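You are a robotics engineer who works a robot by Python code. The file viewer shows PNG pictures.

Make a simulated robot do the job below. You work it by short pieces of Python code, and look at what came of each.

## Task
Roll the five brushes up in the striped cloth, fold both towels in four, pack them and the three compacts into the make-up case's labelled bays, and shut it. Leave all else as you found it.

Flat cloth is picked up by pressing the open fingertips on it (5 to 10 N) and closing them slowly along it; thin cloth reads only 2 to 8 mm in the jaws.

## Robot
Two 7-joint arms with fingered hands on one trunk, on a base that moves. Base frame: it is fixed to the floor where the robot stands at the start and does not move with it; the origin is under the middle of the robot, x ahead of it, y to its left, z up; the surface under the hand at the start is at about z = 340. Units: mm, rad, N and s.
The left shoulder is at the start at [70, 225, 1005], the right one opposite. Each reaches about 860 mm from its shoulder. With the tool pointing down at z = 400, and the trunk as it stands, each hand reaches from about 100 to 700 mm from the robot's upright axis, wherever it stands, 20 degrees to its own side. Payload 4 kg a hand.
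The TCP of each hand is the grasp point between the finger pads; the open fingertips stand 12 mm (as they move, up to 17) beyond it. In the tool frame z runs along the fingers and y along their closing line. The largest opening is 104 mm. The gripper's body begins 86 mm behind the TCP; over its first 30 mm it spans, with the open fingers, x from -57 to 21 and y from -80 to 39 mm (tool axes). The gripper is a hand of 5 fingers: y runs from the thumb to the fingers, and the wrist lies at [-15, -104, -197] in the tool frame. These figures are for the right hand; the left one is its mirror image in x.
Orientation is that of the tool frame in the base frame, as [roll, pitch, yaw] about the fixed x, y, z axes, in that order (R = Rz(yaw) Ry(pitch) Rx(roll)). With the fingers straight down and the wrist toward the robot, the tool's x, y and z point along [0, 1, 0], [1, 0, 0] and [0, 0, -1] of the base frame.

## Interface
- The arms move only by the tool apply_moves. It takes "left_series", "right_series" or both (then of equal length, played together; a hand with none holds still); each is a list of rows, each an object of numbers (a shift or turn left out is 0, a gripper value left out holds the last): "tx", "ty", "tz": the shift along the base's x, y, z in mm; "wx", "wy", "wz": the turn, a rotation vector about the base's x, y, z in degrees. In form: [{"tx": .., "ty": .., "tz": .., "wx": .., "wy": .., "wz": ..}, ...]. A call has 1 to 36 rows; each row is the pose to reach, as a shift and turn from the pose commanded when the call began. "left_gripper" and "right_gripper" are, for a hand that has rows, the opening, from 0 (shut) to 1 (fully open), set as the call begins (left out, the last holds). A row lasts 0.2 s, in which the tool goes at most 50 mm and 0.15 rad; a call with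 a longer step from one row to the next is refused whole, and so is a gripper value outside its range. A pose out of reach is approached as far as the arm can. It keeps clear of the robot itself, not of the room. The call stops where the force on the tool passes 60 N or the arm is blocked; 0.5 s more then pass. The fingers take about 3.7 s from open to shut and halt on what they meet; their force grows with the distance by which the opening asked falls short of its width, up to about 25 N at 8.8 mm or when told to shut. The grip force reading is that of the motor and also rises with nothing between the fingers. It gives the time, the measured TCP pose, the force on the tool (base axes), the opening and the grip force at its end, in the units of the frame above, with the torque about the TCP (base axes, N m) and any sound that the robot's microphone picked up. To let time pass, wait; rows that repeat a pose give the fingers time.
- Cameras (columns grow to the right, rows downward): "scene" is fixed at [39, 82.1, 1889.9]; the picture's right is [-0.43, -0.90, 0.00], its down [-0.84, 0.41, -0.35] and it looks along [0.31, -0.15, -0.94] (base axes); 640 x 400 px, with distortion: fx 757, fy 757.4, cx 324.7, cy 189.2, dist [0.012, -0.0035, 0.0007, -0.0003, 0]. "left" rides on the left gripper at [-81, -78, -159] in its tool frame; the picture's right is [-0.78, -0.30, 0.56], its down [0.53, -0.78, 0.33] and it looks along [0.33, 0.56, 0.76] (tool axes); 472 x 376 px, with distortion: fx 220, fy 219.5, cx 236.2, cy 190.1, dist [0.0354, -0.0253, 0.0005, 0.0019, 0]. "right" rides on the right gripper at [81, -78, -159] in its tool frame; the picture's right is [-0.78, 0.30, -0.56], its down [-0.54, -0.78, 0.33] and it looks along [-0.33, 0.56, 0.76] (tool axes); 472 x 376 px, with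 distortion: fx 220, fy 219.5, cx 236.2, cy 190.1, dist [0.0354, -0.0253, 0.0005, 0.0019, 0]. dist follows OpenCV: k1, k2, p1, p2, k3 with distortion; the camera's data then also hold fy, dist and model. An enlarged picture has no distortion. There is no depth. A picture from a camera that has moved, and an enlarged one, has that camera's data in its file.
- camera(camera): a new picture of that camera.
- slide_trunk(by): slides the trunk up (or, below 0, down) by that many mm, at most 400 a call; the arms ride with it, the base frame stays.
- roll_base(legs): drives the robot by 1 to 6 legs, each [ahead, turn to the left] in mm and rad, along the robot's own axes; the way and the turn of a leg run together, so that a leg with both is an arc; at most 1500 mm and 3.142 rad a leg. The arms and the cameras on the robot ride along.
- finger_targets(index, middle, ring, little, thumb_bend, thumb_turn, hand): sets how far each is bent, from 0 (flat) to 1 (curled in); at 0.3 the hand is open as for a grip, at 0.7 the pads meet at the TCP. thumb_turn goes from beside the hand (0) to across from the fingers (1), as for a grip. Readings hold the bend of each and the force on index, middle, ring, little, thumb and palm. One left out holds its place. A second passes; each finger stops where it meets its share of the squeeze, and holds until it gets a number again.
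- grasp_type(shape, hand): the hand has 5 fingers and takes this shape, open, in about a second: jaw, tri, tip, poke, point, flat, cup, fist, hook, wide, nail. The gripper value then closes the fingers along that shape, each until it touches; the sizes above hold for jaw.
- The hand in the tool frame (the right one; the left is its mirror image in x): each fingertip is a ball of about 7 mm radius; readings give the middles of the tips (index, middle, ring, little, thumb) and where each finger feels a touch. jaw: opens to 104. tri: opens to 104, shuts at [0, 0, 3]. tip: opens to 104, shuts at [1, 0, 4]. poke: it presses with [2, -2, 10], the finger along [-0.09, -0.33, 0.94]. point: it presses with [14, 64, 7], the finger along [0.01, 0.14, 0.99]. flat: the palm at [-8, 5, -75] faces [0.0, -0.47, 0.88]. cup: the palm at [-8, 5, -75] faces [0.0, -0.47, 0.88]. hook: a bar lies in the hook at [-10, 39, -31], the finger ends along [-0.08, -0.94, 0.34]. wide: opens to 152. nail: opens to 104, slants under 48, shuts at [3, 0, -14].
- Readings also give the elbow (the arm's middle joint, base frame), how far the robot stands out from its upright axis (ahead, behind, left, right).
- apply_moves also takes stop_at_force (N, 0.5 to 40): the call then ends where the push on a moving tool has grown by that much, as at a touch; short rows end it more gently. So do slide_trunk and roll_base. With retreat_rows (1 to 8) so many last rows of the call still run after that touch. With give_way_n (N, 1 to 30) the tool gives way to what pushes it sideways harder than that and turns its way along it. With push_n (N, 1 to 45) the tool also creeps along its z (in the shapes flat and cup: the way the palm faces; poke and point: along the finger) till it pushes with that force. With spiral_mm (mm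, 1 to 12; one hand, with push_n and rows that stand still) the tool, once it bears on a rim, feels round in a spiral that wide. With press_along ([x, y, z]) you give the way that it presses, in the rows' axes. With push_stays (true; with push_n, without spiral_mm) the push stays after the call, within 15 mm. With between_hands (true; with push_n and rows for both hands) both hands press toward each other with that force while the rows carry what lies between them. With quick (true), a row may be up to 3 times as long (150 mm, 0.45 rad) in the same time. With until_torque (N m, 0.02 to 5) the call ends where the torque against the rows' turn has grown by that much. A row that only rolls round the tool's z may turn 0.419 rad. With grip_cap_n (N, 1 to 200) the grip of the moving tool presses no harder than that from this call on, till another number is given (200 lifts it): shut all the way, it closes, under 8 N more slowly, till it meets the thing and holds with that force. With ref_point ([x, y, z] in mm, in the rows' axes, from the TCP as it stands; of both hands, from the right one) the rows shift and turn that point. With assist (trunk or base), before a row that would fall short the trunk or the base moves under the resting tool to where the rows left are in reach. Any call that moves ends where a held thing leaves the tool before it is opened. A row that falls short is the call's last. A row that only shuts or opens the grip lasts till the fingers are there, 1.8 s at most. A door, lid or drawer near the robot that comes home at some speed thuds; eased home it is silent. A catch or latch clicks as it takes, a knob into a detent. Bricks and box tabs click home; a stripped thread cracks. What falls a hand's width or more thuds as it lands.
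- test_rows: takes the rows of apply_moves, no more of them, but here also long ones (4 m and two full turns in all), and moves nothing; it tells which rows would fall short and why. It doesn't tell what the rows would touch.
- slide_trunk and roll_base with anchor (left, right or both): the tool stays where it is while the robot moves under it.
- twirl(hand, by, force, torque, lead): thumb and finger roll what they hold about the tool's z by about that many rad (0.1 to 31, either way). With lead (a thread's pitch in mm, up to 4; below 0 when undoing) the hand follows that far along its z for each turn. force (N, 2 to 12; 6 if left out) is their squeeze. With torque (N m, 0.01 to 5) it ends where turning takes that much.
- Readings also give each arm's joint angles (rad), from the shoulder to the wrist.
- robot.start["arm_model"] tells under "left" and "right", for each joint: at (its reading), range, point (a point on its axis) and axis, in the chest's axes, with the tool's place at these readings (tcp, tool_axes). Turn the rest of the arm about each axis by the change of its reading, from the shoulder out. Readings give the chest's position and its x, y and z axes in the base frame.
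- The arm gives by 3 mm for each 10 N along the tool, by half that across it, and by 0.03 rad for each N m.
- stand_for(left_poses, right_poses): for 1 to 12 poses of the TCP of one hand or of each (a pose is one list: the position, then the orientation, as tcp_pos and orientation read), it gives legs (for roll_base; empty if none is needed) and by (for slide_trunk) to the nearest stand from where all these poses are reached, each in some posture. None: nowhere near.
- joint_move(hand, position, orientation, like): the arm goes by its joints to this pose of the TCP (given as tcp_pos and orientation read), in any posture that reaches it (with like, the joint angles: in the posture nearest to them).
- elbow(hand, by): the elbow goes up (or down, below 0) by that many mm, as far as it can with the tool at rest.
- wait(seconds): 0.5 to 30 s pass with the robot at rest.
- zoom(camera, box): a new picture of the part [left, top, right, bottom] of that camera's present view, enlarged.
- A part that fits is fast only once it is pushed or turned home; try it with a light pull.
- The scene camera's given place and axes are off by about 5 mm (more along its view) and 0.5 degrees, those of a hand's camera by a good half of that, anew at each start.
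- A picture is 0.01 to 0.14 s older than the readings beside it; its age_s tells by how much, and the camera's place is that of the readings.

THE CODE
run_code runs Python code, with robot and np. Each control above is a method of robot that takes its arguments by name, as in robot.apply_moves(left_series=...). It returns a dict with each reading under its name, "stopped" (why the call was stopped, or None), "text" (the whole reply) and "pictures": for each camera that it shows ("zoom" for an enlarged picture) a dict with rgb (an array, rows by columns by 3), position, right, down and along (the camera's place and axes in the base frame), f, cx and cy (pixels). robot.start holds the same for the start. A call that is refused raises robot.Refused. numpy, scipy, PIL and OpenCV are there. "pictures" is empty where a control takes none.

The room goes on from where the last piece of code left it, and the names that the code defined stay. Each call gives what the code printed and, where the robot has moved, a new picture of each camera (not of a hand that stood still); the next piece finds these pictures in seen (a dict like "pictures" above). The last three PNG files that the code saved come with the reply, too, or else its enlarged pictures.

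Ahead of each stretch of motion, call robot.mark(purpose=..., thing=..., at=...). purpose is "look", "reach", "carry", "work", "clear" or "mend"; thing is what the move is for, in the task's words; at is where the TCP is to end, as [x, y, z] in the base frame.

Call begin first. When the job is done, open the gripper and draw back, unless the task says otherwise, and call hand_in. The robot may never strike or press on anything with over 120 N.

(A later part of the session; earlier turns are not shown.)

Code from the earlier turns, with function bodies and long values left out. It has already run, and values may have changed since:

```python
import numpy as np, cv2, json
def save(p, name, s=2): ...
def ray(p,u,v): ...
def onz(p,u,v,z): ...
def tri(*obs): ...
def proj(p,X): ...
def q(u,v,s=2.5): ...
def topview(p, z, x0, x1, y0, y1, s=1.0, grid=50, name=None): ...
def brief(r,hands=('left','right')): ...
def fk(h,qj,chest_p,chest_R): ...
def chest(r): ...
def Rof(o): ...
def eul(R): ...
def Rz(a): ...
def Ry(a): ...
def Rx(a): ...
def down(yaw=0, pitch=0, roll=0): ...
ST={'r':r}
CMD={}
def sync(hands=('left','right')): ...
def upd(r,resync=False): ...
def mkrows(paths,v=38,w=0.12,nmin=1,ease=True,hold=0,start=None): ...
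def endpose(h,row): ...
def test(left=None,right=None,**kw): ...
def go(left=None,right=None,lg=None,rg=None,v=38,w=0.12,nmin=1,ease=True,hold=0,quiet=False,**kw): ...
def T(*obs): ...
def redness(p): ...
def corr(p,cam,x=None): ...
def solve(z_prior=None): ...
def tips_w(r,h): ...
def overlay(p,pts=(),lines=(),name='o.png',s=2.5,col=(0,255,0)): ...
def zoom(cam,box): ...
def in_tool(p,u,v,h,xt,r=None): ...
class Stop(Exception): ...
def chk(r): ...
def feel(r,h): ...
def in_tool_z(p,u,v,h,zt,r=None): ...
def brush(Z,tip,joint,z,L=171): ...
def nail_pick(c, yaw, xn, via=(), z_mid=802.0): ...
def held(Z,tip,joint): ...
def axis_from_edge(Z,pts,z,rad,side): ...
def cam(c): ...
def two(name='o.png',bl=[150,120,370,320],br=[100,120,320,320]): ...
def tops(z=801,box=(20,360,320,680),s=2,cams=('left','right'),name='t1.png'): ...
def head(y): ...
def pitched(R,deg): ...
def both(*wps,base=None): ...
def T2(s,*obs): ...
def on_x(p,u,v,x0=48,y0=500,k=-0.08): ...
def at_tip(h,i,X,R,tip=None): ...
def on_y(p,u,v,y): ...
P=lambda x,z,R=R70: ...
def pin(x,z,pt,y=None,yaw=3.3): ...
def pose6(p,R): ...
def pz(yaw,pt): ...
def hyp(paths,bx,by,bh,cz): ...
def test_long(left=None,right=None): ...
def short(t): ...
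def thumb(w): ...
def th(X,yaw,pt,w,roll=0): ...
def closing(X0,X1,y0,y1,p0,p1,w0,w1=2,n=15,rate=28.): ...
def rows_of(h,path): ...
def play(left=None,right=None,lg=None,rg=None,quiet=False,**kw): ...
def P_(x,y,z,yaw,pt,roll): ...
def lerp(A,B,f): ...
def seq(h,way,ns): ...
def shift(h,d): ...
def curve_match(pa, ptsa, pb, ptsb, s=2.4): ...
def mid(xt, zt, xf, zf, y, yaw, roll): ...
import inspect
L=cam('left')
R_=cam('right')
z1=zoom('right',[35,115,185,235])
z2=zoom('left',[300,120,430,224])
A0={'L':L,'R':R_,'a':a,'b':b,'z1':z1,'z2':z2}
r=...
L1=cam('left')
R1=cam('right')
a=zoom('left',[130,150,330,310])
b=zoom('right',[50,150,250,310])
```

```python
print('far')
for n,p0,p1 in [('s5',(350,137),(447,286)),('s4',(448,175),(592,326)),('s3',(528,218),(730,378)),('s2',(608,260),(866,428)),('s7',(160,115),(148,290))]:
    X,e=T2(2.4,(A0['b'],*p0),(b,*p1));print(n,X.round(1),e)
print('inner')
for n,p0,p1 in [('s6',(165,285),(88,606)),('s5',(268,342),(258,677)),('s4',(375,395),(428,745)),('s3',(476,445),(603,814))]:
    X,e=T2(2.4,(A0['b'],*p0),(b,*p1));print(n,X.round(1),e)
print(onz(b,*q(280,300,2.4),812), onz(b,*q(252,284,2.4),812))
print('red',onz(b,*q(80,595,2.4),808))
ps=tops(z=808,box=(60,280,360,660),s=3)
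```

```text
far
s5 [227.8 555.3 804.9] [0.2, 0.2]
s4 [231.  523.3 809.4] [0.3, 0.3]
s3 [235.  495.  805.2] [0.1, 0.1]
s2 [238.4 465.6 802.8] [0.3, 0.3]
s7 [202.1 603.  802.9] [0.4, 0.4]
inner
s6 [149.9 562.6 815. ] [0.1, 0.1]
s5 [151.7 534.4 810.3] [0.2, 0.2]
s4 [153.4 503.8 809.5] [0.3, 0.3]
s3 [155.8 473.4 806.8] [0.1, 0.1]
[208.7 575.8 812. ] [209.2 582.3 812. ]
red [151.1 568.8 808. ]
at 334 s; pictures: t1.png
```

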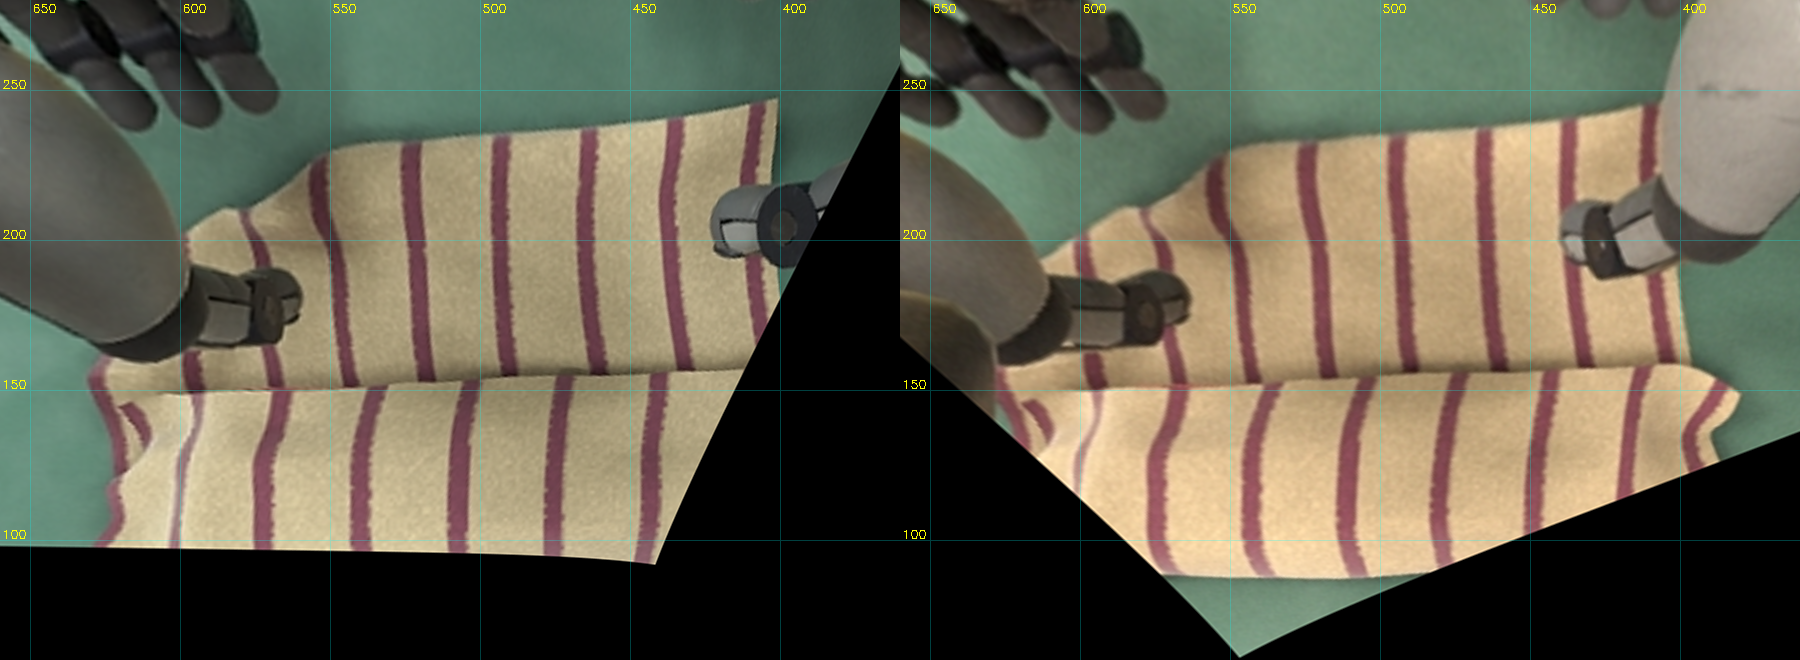

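```python
for yaw in (-25,-35,-45):
  for lp in [P_(215,560,850,5,0,-20),P_(215,560,850,5,0,-30),P_(215,570,855,0,0,-38)]:
    print(yaw,lp[0],test_long(left=[lp,lp],right=[P_(220,428,840,yaw,-1.5,1),P_(220,428,812,yaw,-1.5,1)]))
print(ST['r']['right_joints'] if 'right_joints' in ST['r'] else [k for k in ST['r']])
```

```text
-25 [215. 560. 850.] every row is in reach
-25 [215. 560. 850.] every row is in reach
-25 [215. 570. 855.] every row is in reach
-35 [215. 560. 850.] every row is in reach
-35 [215. 560. 850.] every row is in reach
-35 [215. 570. 855.] every row is in reach
-45 [215. 560. 850.] every row is in reach
-45 [215. 560. 850.] every row is in reach
-45 [215. 570. 855.] every row is in reach
['stopped', 'text', 't', 'left_tcp_pos', 'left_orientation', 'left_contact_force', 'left_moment', 'left_width', 'left_grasp_force', 'left_shape', 'left_bend', 'left_finger forces', 'left_fingertips', 'left_joint angles', 'left_elbow', 'right_tcp_pos', 'right_orientation', 'right_contact_force', 'right_moment', 'right_width', 'right_grasp_force', 'right_shape', 'right_bend', 'right_finger forces', 'right_fingertips', 'right_joint angles', 'right_elbow', "left joints allow a turn about the tool's z of", "right joints allow a turn about the tool's z of", 'trunk travel left (down, up)', 'robot x, y, heading', 'stands out', 'chest position', 'chest axes', 'pictures']
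at 334 s; pictures: scene
```

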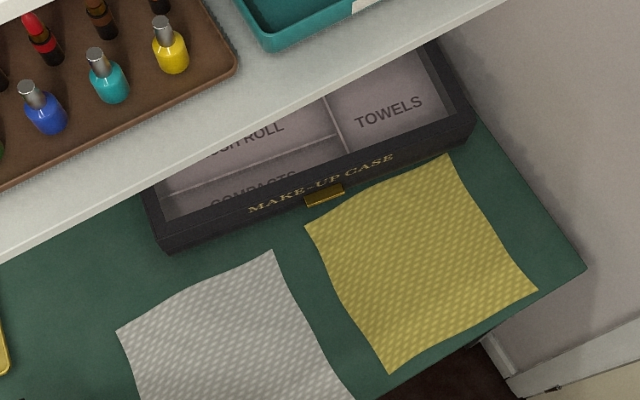

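```python
def pts(h,P):
    s=1 if h=='right' else -1
    loc={'cam':[81*s,-78,-159],'wrist':[-15*s,-104,-197],'body':[-18*s,-20,-105],'mid':[-15*s,-65,-150]}
    return {k:P[0]+P[1]@np.array(v,float) for k,v in loc.items()}
def clear(PL,PR):
    A=pts('left',PL);B=pts('right',PR)
    d=sorted((round(float(np.linalg.norm(A[i]-B[j]))),i,j) for i in A for j in B);return d[:3]
print('now',clear(CMD['left'],CMD['right']))
for yaw in (-25,-35,-45):
  for lp in [P_(215,530,850,0,0,0),P_(215,560,850,5,0,-20),P_(215,560,850,5,0,-32),P_(215,570,855,0,0,-40)]:
    rp=P_(220,428,812,yaw,-1.5,1)
    print(yaw,lp[0],clear(lp,rp),test_long(left=[lp,lp],right=[P_(220,428,840,yaw,-1.5,1),rp])[:150])
```

```text
now [(60, 'cam', 'cam'), (132, 'cam', 'mid'), (139, 'cam', 'body')]
-25 [215. 530. 850.] [(15, 'cam', 'wrist'), (28, 'body', 'cam'), (47, 'mid', 'cam')] every row is in reach
-25 [215. 560. 850.] [(71, 'cam', 'cam'), (82, 'cam', 'wrist'), (87, 'body', 'cam')] every row is in reach
-25 [215. 560. 850.] [(83, 'cam', 'cam'), (109, 'body', 'cam'), (118, 'cam', 'wrist')] every row is in reach
-25 [215. 570. 855.] [(109, 'cam', 'cam'), (132, 'body', 'cam'), (153, 'mid', 'cam')] every row is in reach
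-35 [215. 530. 850.] [(22, 'cam', 'wrist'), (25, 'body', 'cam'), (51, 'cam', 'mid')] left hand would fall short: row 1, 2 (row 1: the arm would meet the other arm; short by 4.0 mm and 0.035 rad; another posture of the arm reaches the l
-35 [215. 560. 850.] [(65, 'cam', 'wrist'), (84, 'body', 'cam'), (84, 'cam', 'cam')] every row is in reach
-35 [215. 560. 850.] [(93, 'cam', 'cam'), (101, 'cam', 'wrist'), (106, 'body', 'cam')] every row is in reach
-35 [215. 570. 855.] [(115, 'cam', 'cam'), (128, 'body', 'cam'), (142, 'cam', 'wrist')] every row is in reach
-45 [215. 530. 850.] [(36, 'body', 'cam'), (36, 'cam', 'wrist'), (54, 'cam', 'mid')] left hand would fall short: row 1 (row 1: the arm would meet the other arm; short by 5.0 mm and 0.035 rad; another posture of the arm reaches the last
-45 [215. 560. 850.] [(49, 'cam', 'wrist'), (88, 'body', 'cam'), (99, 'cam', 'cam')] every row is in reach
-45 [215. 560. 850.] [(86, 'cam', 'wrist'), (107, 'cam', 'cam'), (109, 'body', 'cam')] every row is in reach
-45 [215. 570. 855.] [(126, 'cam', 'cam'), (127, 'cam', 'wrist'), (129, 'body', 'cam')] every row is in reach
at 334 s; pictures: scene
```

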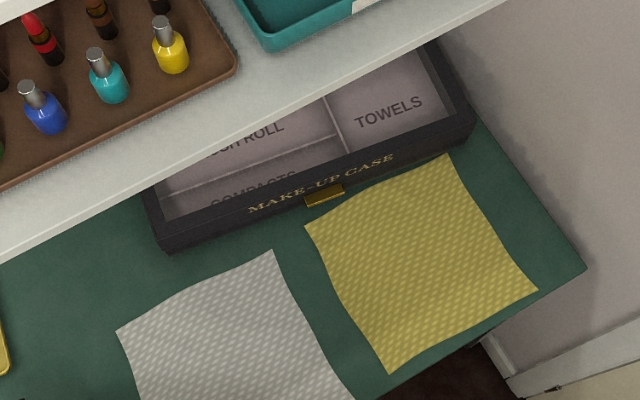

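```python
PR=P_(212.5,430,815.5,-38,-1.5,1)
PL=P_(222,556,852,3,0,-32)
pl=[lerp(CMD['left'],PL,0.85),PL,PL]; pr=[P_(216,431,850,-12,-1,12),P_(212.5,430,828,-36,-1.5,2),PR]
for u,v in zip(pl,pr): print(clear(u,v))
robot.mark(purpose='reach',thing='striped cloth',at=[212,430,812])
r=chk(go(left=pl,right=pr,lg=50/104,rg=34/104,nmin=9))
r=play(right=[PR]*5,push_n=4); feel(r,'right'); print(tips_w(r,'right').round(1))
L1=cam('left');R1=cam('right')
save(np.hstack([L1['rgb'],R1['rgb']]),'a.png',2)
```

```text
[(64, 'cam', 'cam'), (151, 'mid', 'cam'), (159, 'cam', 'mid')]
[(74, 'cam', 'cam'), (100, 'cam', 'wrist'), (109, 'body', 'cam')]
[(84, 'cam', 'cam'), (95, 'cam', 'wrist'), (100, 'body', 'cam')]
t 336.5 stopped: None | base [-340.9, 217.2, 0.292] chest [-343.1, 217.3, 1228.7]
  left pos [222.1, 555.8, 851.9] ori [3.135, 0.558, 1.622] F [0.5, -2.6, -1.3] w 49.1 gf 0.2 elbow [-179.0, 717.0, 1113.0]
  right pos [212.6, 430.8, 815.9] ori [-3.117, -0.014, 0.907] F [-2.2, -1.9, 3.9] w 35.2 gf 0.1 elbow [14.0, 190.0, 1057.0]
t 337.7 stopped: None | base [-340.9, 217.2, 0.292] chest [-343.0, 217.1, 1228.8]
  right pos [212.6, 430.5, 815.9] ori [-3.117, -0.014, 0.907] F [-2.4, -2.1, 3.7] w 35.2 gf 0.0 elbow [14.0, 190.0, 1057.0]
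  forces [0.0, 0.0, 0.1, 0.0, 0.0, 0.0] touch None w 35.2 gf 0.0
[[235.6 420.6 811.4]
 [224.3 407.1 810.4]
 [216.5 394.1 813.9]
 [206.8 380.5 827.3]
 [194.  445.3 813.3]]
at 338 s; pictures: scene, right, left, a.png
```

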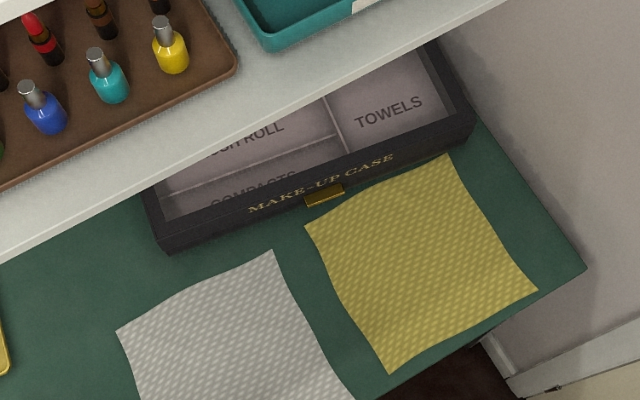

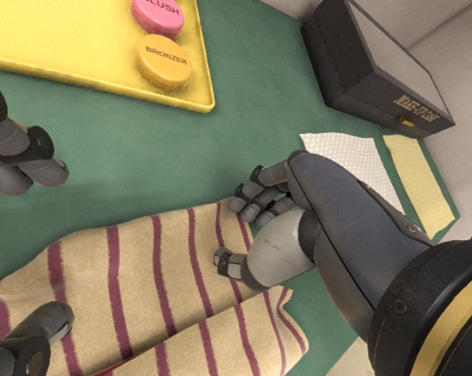

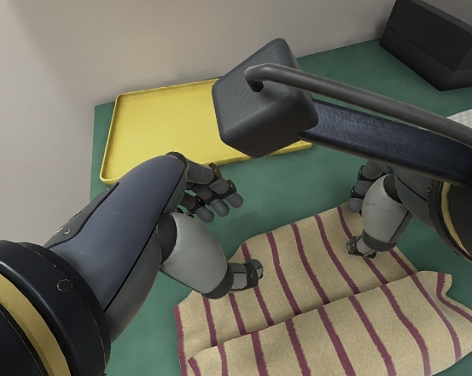

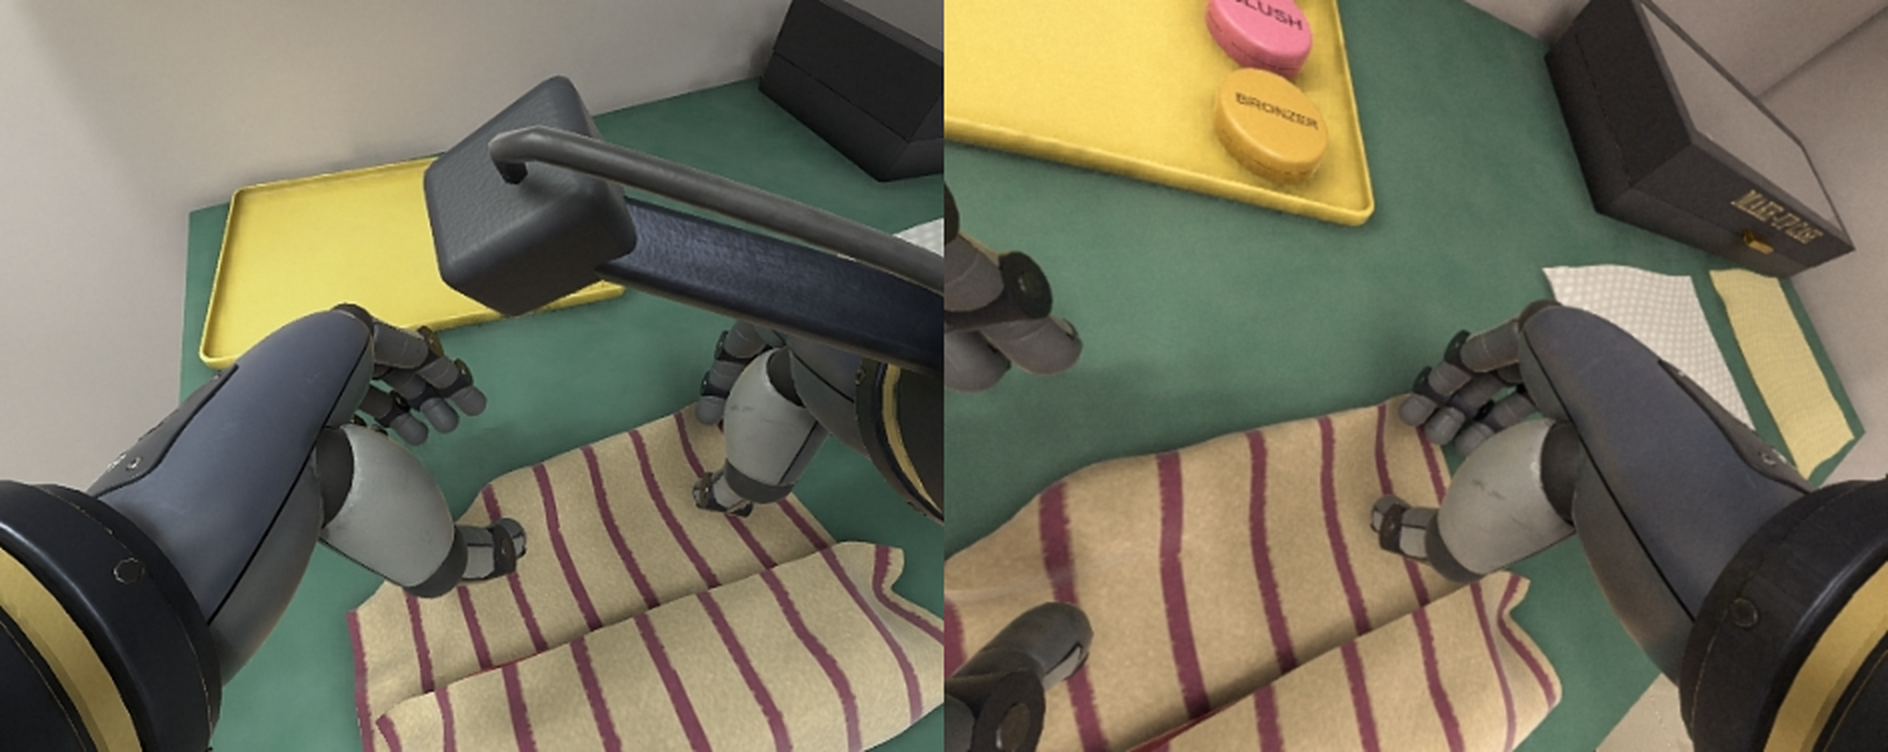

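```python
PR=P_(213,429.5,811.3,-38,0.6,0)
r=play(right=seq('right',[PR],[2])); feel(r,'right'); print(tips_w(r,'right').round(1))
```

```text
t 338.5 stopped: None | base [-340.9, 217.2, 0.292] chest [-343.4, 217.1, 1229.2]
  right pos [212.8, 429.4, 811.9] ori [3.135, 0.002, 0.908] F [-1.2, -2.1, 4.3] w 35.4 gf 0.1 elbow [14.0, 196.0, 1064.0]
  forces [0.0, 0.1, 0.0, 0.0, 0.0, 0.1] touch None w 35.4 gf 0.1
[[235.8 419.4 808. ]
 [224.5 405.9 807.3]
 [216.7 393.  811.1]
 [206.8 379.8 824.8]
 [194.2 444.  808.5]]
at 339 s; pictures: scene, right
```

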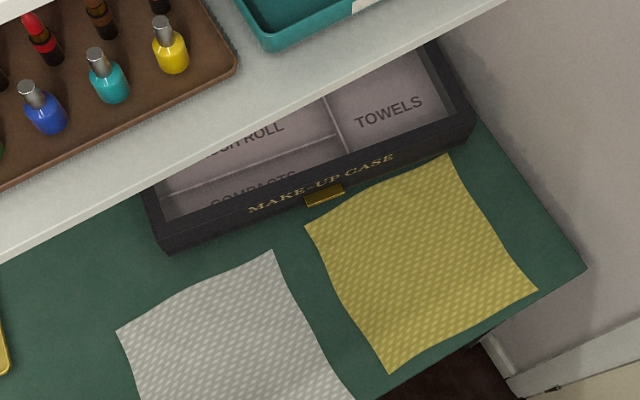

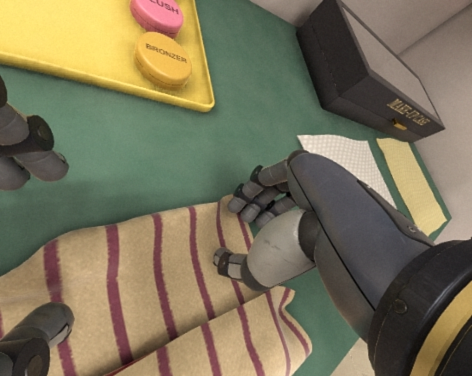

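```python
r=play(right=[CMD['right']]*4,push_n=8); feel(r,'right'); print(tips_w(r,'right').round(1))
```

```text
t 339.6 stopped: None | base [-340.9, 217.2, 0.292] chest [-343.5, 216.9, 1229.1]
  right pos [213.0, 429.4, 812.1] ori [3.135, -0.002, 0.908] F [-0.1, -0.7, 6.9] w 35.0 gf 0.1 elbow [14.0, 196.0, 1063.0]
  forces [0.0, 0.0, 0.0, 0.0, 0.1, 0.0] touch None w 35.0 gf 0.1
[[234.7 420.3 808.5]
 [224.8 405.9 807.4]
 [216.9 393.  811.2]
 [207.  379.8 824.8]
 [194.4 444.1 808.7]]
at 340 s; pictures: scene
```

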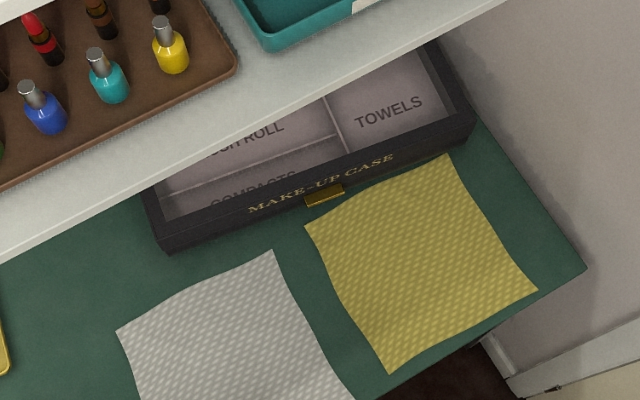

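```python
robot.mark(purpose='work',thing='striped cloth',at=[201,439,812])
d=np.array([np.cos(np.radians(-38)),np.sin(np.radians(-38)),0])
rows=[shift('right',-d*15.5*min(1,(i+1)/5.5)) for i in range(9)]
r=play(right=rows,rg=0,push_n=8,grip_cap_n=22); feel(r,'right'); print(tips_w(r,'right').round(1))
L1=cam('left');R1=cam('right')
save(np.hstack([L1['rgb'],R1['rgb']]),'a.png',2)
```

```text
t 341.9 stopped: None | base [-340.9, 217.2, 0.292] chest [-344.4, 217.0, 1229.1]
  right pos [198.7, 441.6, 812.1] ori [3.138, -0.004, 0.911] F [-2.7, 0.3, 6.1] w 2.0 gf 22.0 elbow [7.0, 205.0, 1063.0]
  forces [0.0, 0.0, 0.1, 0.0, 0.1, 0.1] touch None w 2.0 gf 22.0
[[210.9 440.1 808.5]
 [203.1 424.6 807.7]
 [184.9 418.5 811.9]
 [177.1 403.6 823.7]
 [195.9 443.  809. ]]
at 342 s; pictures: scene, right, a.png
```

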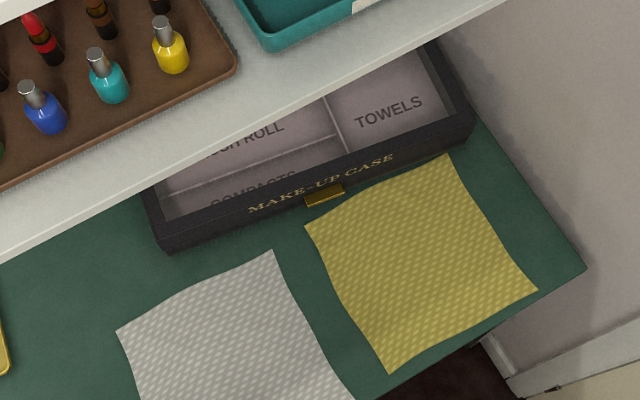

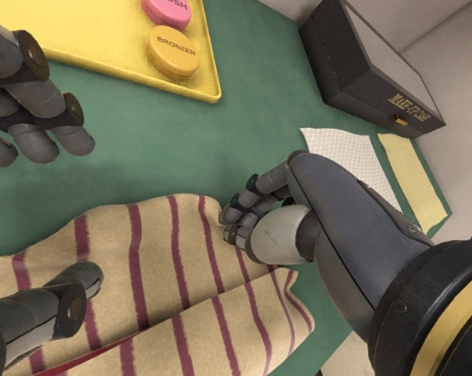

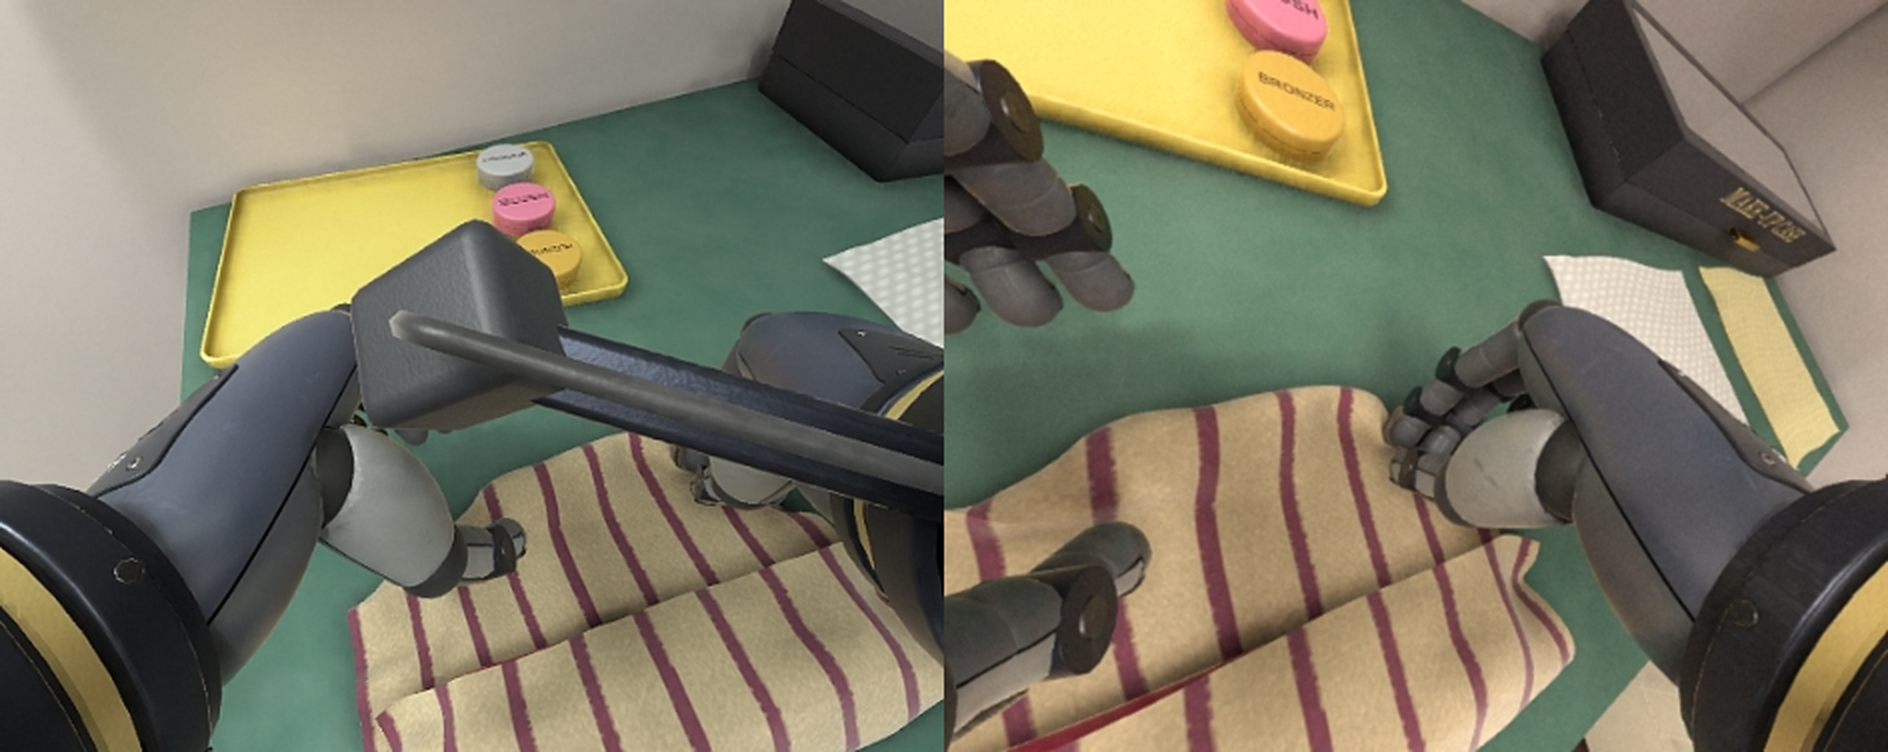

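```python
robot.mark(purpose='work',thing='striped cloth',at=[174,440,845])
way=[P_(194,441,828,-30,2,10),P_(174,440,845,-10,5,28)]
for w in way: print(clear(CMD['left'],w))
r=chk(go(right=way,nmin=8)); feel(r,'right'); print(tips_w(r,'right').round(1))
L1=cam('left');R1=cam('right')
save(np.hstack([L1['rgb'],R1['rgb']]),'a.png',2)
a=zoom('left',[210,150,430,326]);b=zoom('right',[60,130,280,306])
save(a,'l.png',2.4);save(b,'r.png',2.4)
```

```text
[(52, 'cam', 'cam'), (119, 'mid', 'cam'), (127, 'body', 'cam')]
[(127, 'cam', 'cam'), (206, 'mid', 'cam'), (212, 'cam', 'body')]
t 344.2 stopped: None | base [-340.9, 217.2, 0.292] chest [-342.9, 217.0, 1229.4]
  right pos [174.9, 437.4, 841.7] ori [3.055, -0.487, 1.395] F [1.0, -1.1, 0.2] w 2.4 gf 21.9 elbow [53.0, 51.0, 1035.0]
  forces [0.0, 0.0, 0.0, 0.0, 0.0, 0.1] touch None w 2.4 gf 21.9
[[188.6 441.9 841.2]
 [185.9 427.  835.1]
 [178.8 412.7 828.5]
 [176.7 392.7 832.9]
 [177.2 435.8 840.3]]
at 344 s; pictures: scene, right, a.png, l.png, r.png
```

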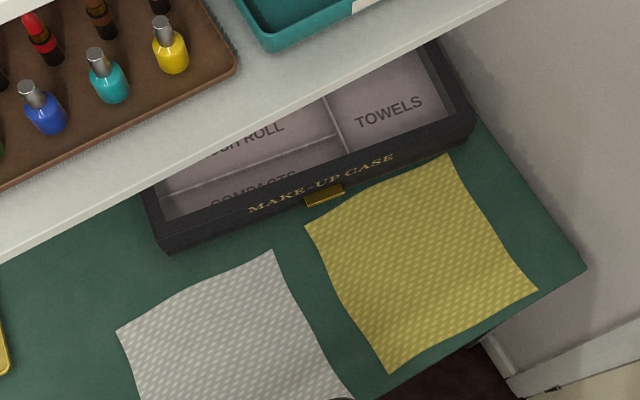

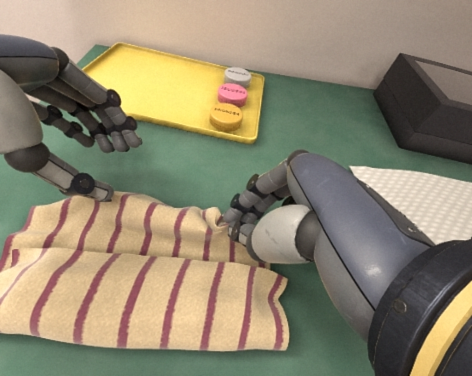

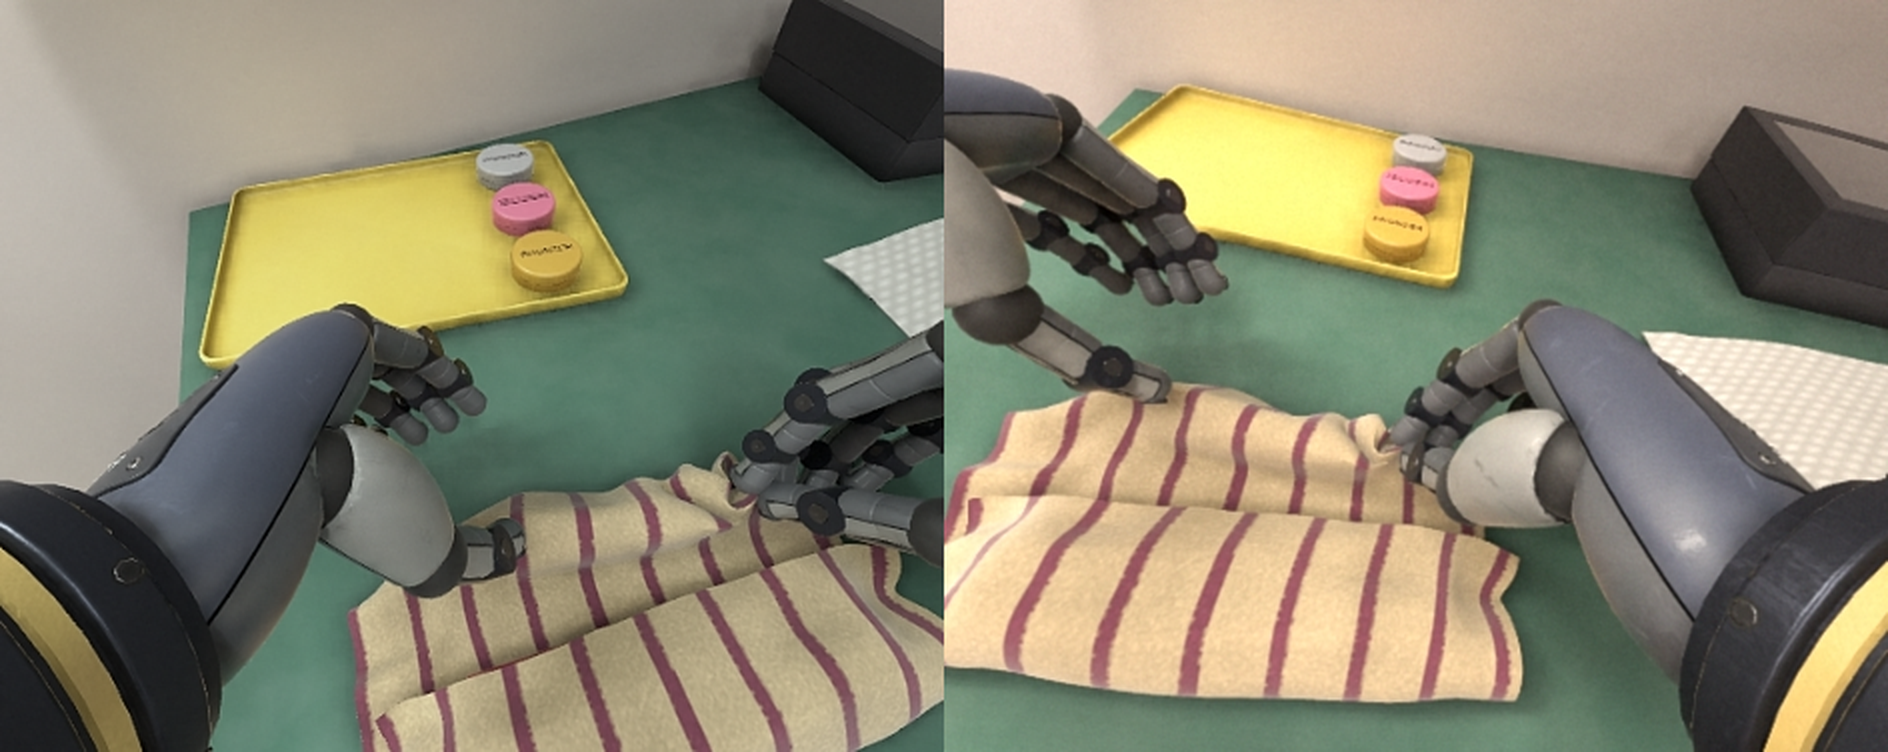

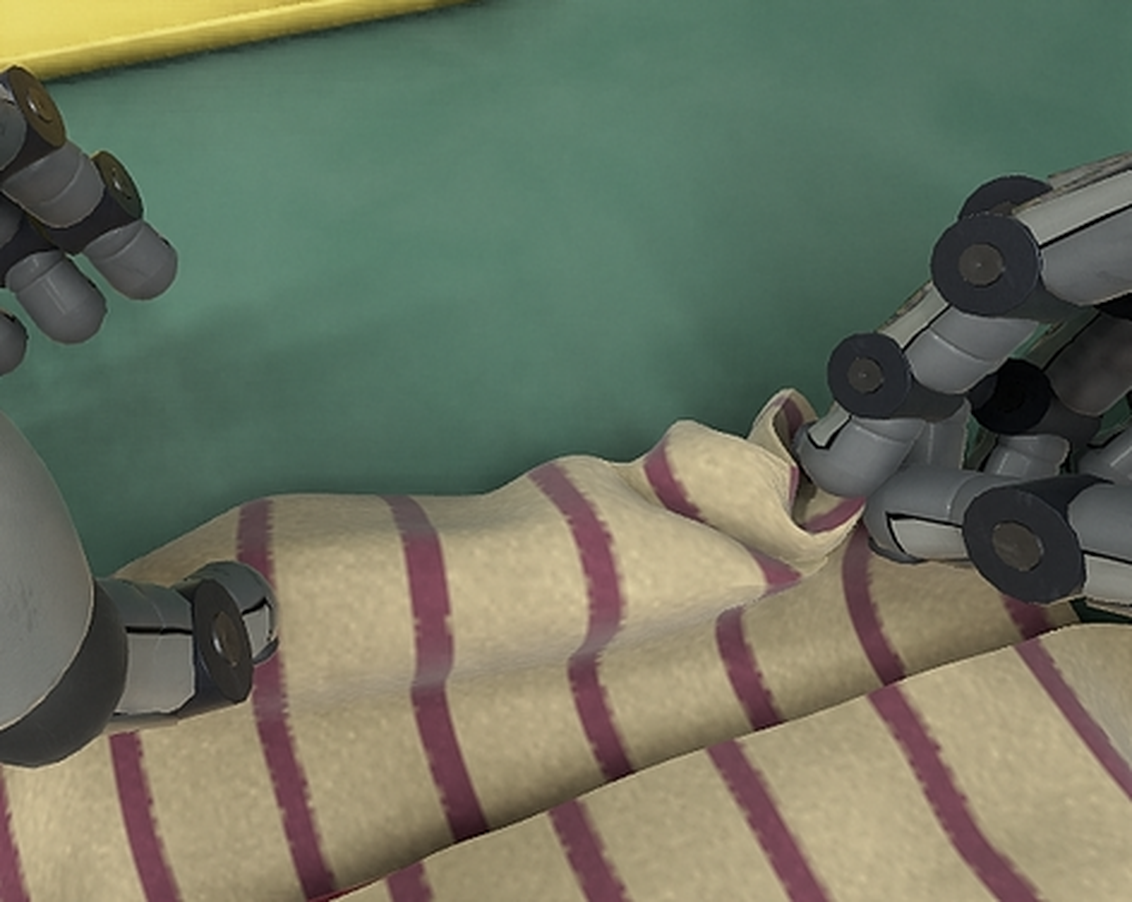

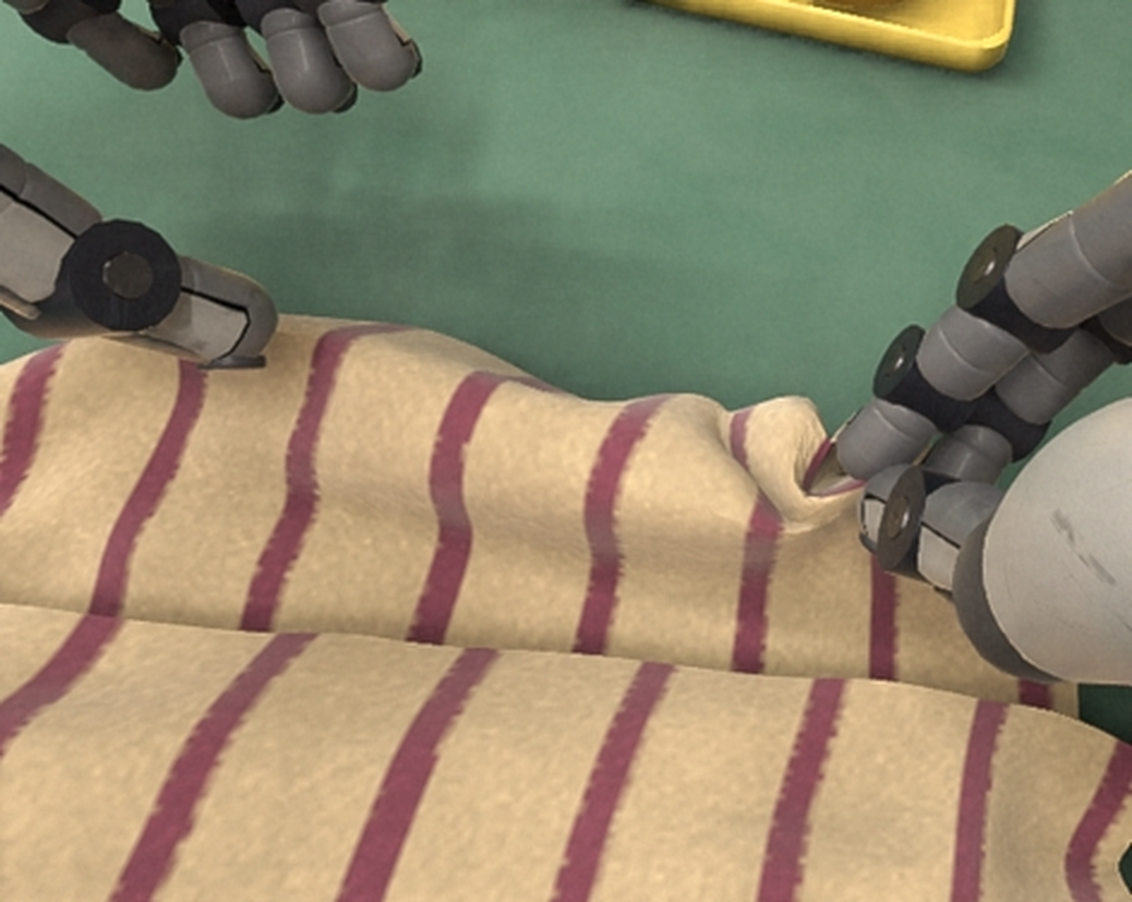

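```python
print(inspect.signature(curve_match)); print(L1['position'],R1['position'])
for n,p0,p1 in [('s5 end',(255,502),(412,328)),('s4 sil',(400,498),(553,390)),('s3 sil',(543,466),(660,398)),('s2 top',(660,448),(742,412)),('s4 knee',(430,685),(455,520)),('s3 knee',(583,655),(603,545)),('s2 knee',(735,610),(762,520)),('inner s5',(405,868),(295,635)),('inner s4',(565,803),(476,650)),('inner s3',(725,745),(655,664)),('inner s2',(886,690),(827,680))]:
    X,e=T2(2.4,(a,*p0),(b,*p1));print(n,X.round(1),e)
ps=tops(z=820,box=(60,280,360,660),s=3)
```

```text
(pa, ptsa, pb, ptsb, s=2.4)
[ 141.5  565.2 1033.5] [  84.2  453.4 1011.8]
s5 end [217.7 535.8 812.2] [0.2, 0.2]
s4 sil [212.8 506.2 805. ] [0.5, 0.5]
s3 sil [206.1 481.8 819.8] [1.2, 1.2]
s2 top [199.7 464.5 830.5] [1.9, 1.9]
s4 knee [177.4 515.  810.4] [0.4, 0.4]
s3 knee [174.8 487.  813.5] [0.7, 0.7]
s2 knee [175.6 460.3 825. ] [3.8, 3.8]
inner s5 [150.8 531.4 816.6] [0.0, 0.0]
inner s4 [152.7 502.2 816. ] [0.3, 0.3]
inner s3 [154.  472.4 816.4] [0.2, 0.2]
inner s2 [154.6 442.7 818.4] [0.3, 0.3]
at 344 s; pictures: t1.png
```

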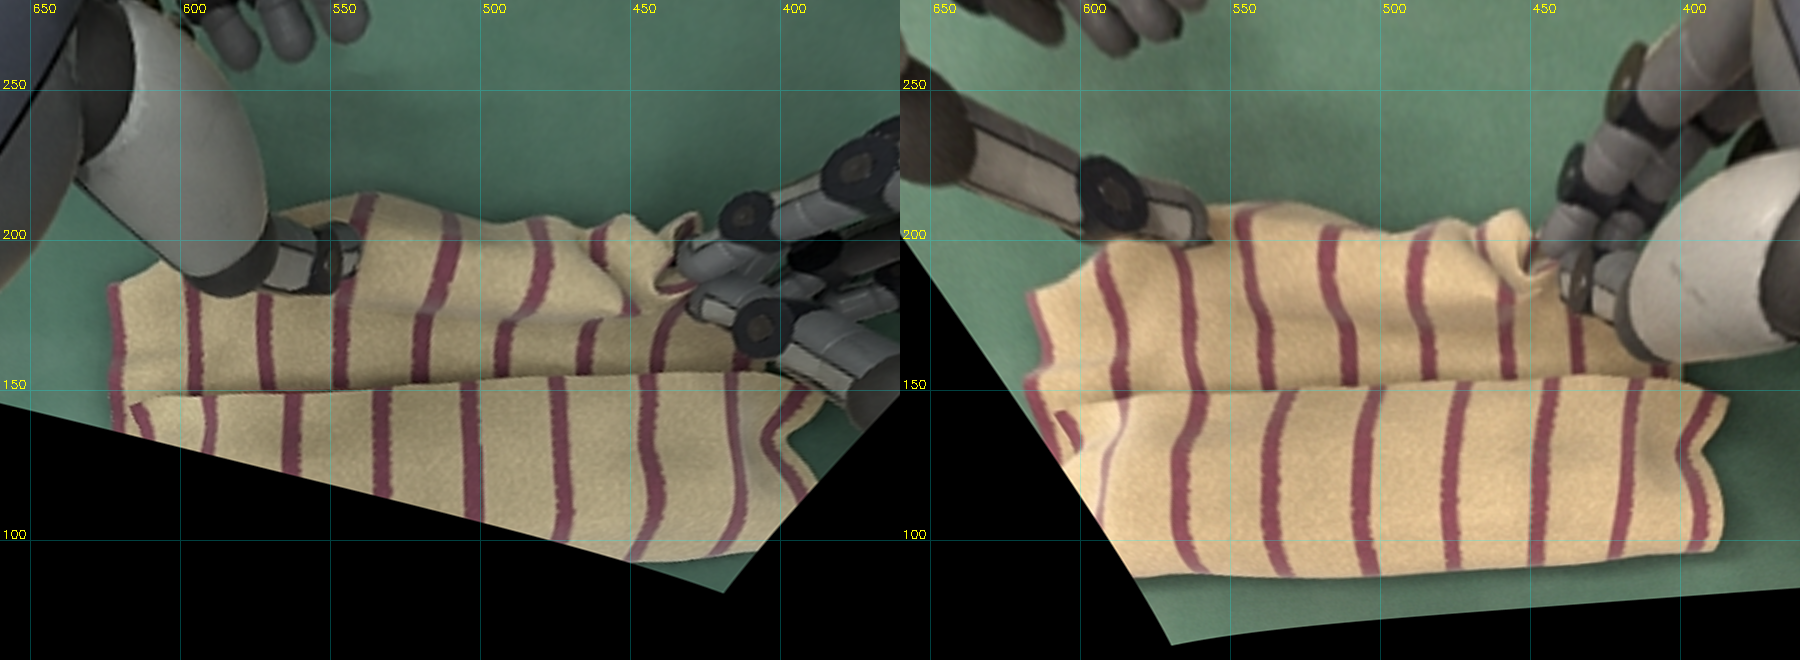

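```python
def fg(X,yaw,pt,w,roll=0,h='left'):
    # pose from the point midway between index and middle balls
    R=down(yaw,pt,roll); s=1 if h=='right' else -1
    return (np.array(X,float)-R@np.array([-2.5*s,w/2+7.3,4.0]),R)
r=ST['r']; print(r['left_fingertips'],r['left_width'])
S0=fg([240,537,822],3,-22,44,-5); S1=fg([233,537,807.8],3,-25,44,-3); S2=fg([213,537,808],3,-25,44,-3); S3=fg([204,537,818],3,-25,44,-3)
for S in (S0,S1,S2,S3): print(S[0].round(1),clear(S,CMD['right']))
print(test_long(left=[S0,S1,S2,S3]))
```

```text
[[-6.1, 31.1, 4.6], [10.7, 32.1, 3.6], [27.6, 32.9, -0.3], [43.1, 34.7, -11.7], [0.2, -32.2, 2.5]] 49.1
[214.4 534.4 836.8] [(122, 'cam', 'cam'), (145, 'cam', 'body'), (159, 'wrist', 'cam')]
[208.3 534.  823.9] [(125, 'cam', 'cam'), (134, 'cam', 'body'), (155, 'wrist', 'cam')]
[188.3 534.  824.1] [(105, 'cam', 'cam'), (124, 'cam', 'body'), (142, 'wrist', 'cam')]
[179.3 534.  834.1] [(96, 'cam', 'cam'), (127, 'cam', 'body'), (138, 'wrist', 'cam')]
every row is in reach
at 344 s; pictures: scene
```

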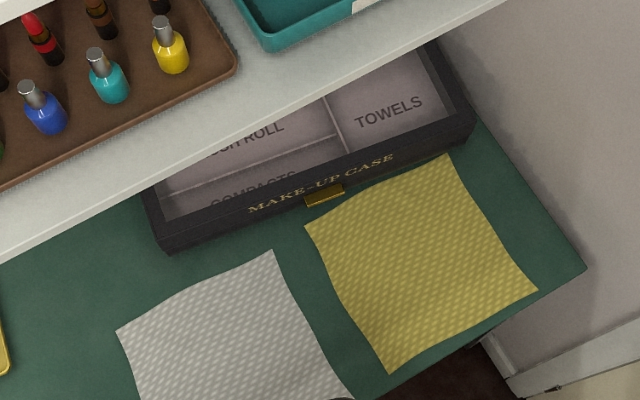

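```python
robot.mark(purpose='reach',thing='striped cloth',at=[188,534,824])
r=chk(go(left=[S0,S1,S2],lg=44/104,nmin=12)); feel(r,'left'); print(tips_w(r,'left').round(1))
L1=cam('left');R1=cam('right')
a=zoom('left',[160,140,340,284]);b=zoom('right',[60,130,260,290])
save(a,'l.png',2.4);save(b,'r.png',2.4)
```

```text
t 347.0 stopped: None | base [-340.9, 217.2, 0.292] chest [-343.0, 216.9, 1228.1]
  left pos [188.1, 533.7, 824.5] ori [-2.71, 0.051, 1.619] F [1.7, -2.2, -2.2] w 44.4 gf 0.0 elbow [-95.0, 664.0, 1161.0]
  forces [0.0, 0.0, 0.1, 0.1, 0.1, 0.0] touch None w 44.4 gf 0.0
[[212.3 528.3 809.4]
 [212.5 545.2 808.4]
 [214.1 562.5 810.8]
 [219.6 578.  819.9]
 [160.2 533.3 833.8]]
at 347 s; pictures: scene, left, l.png, r.png
```

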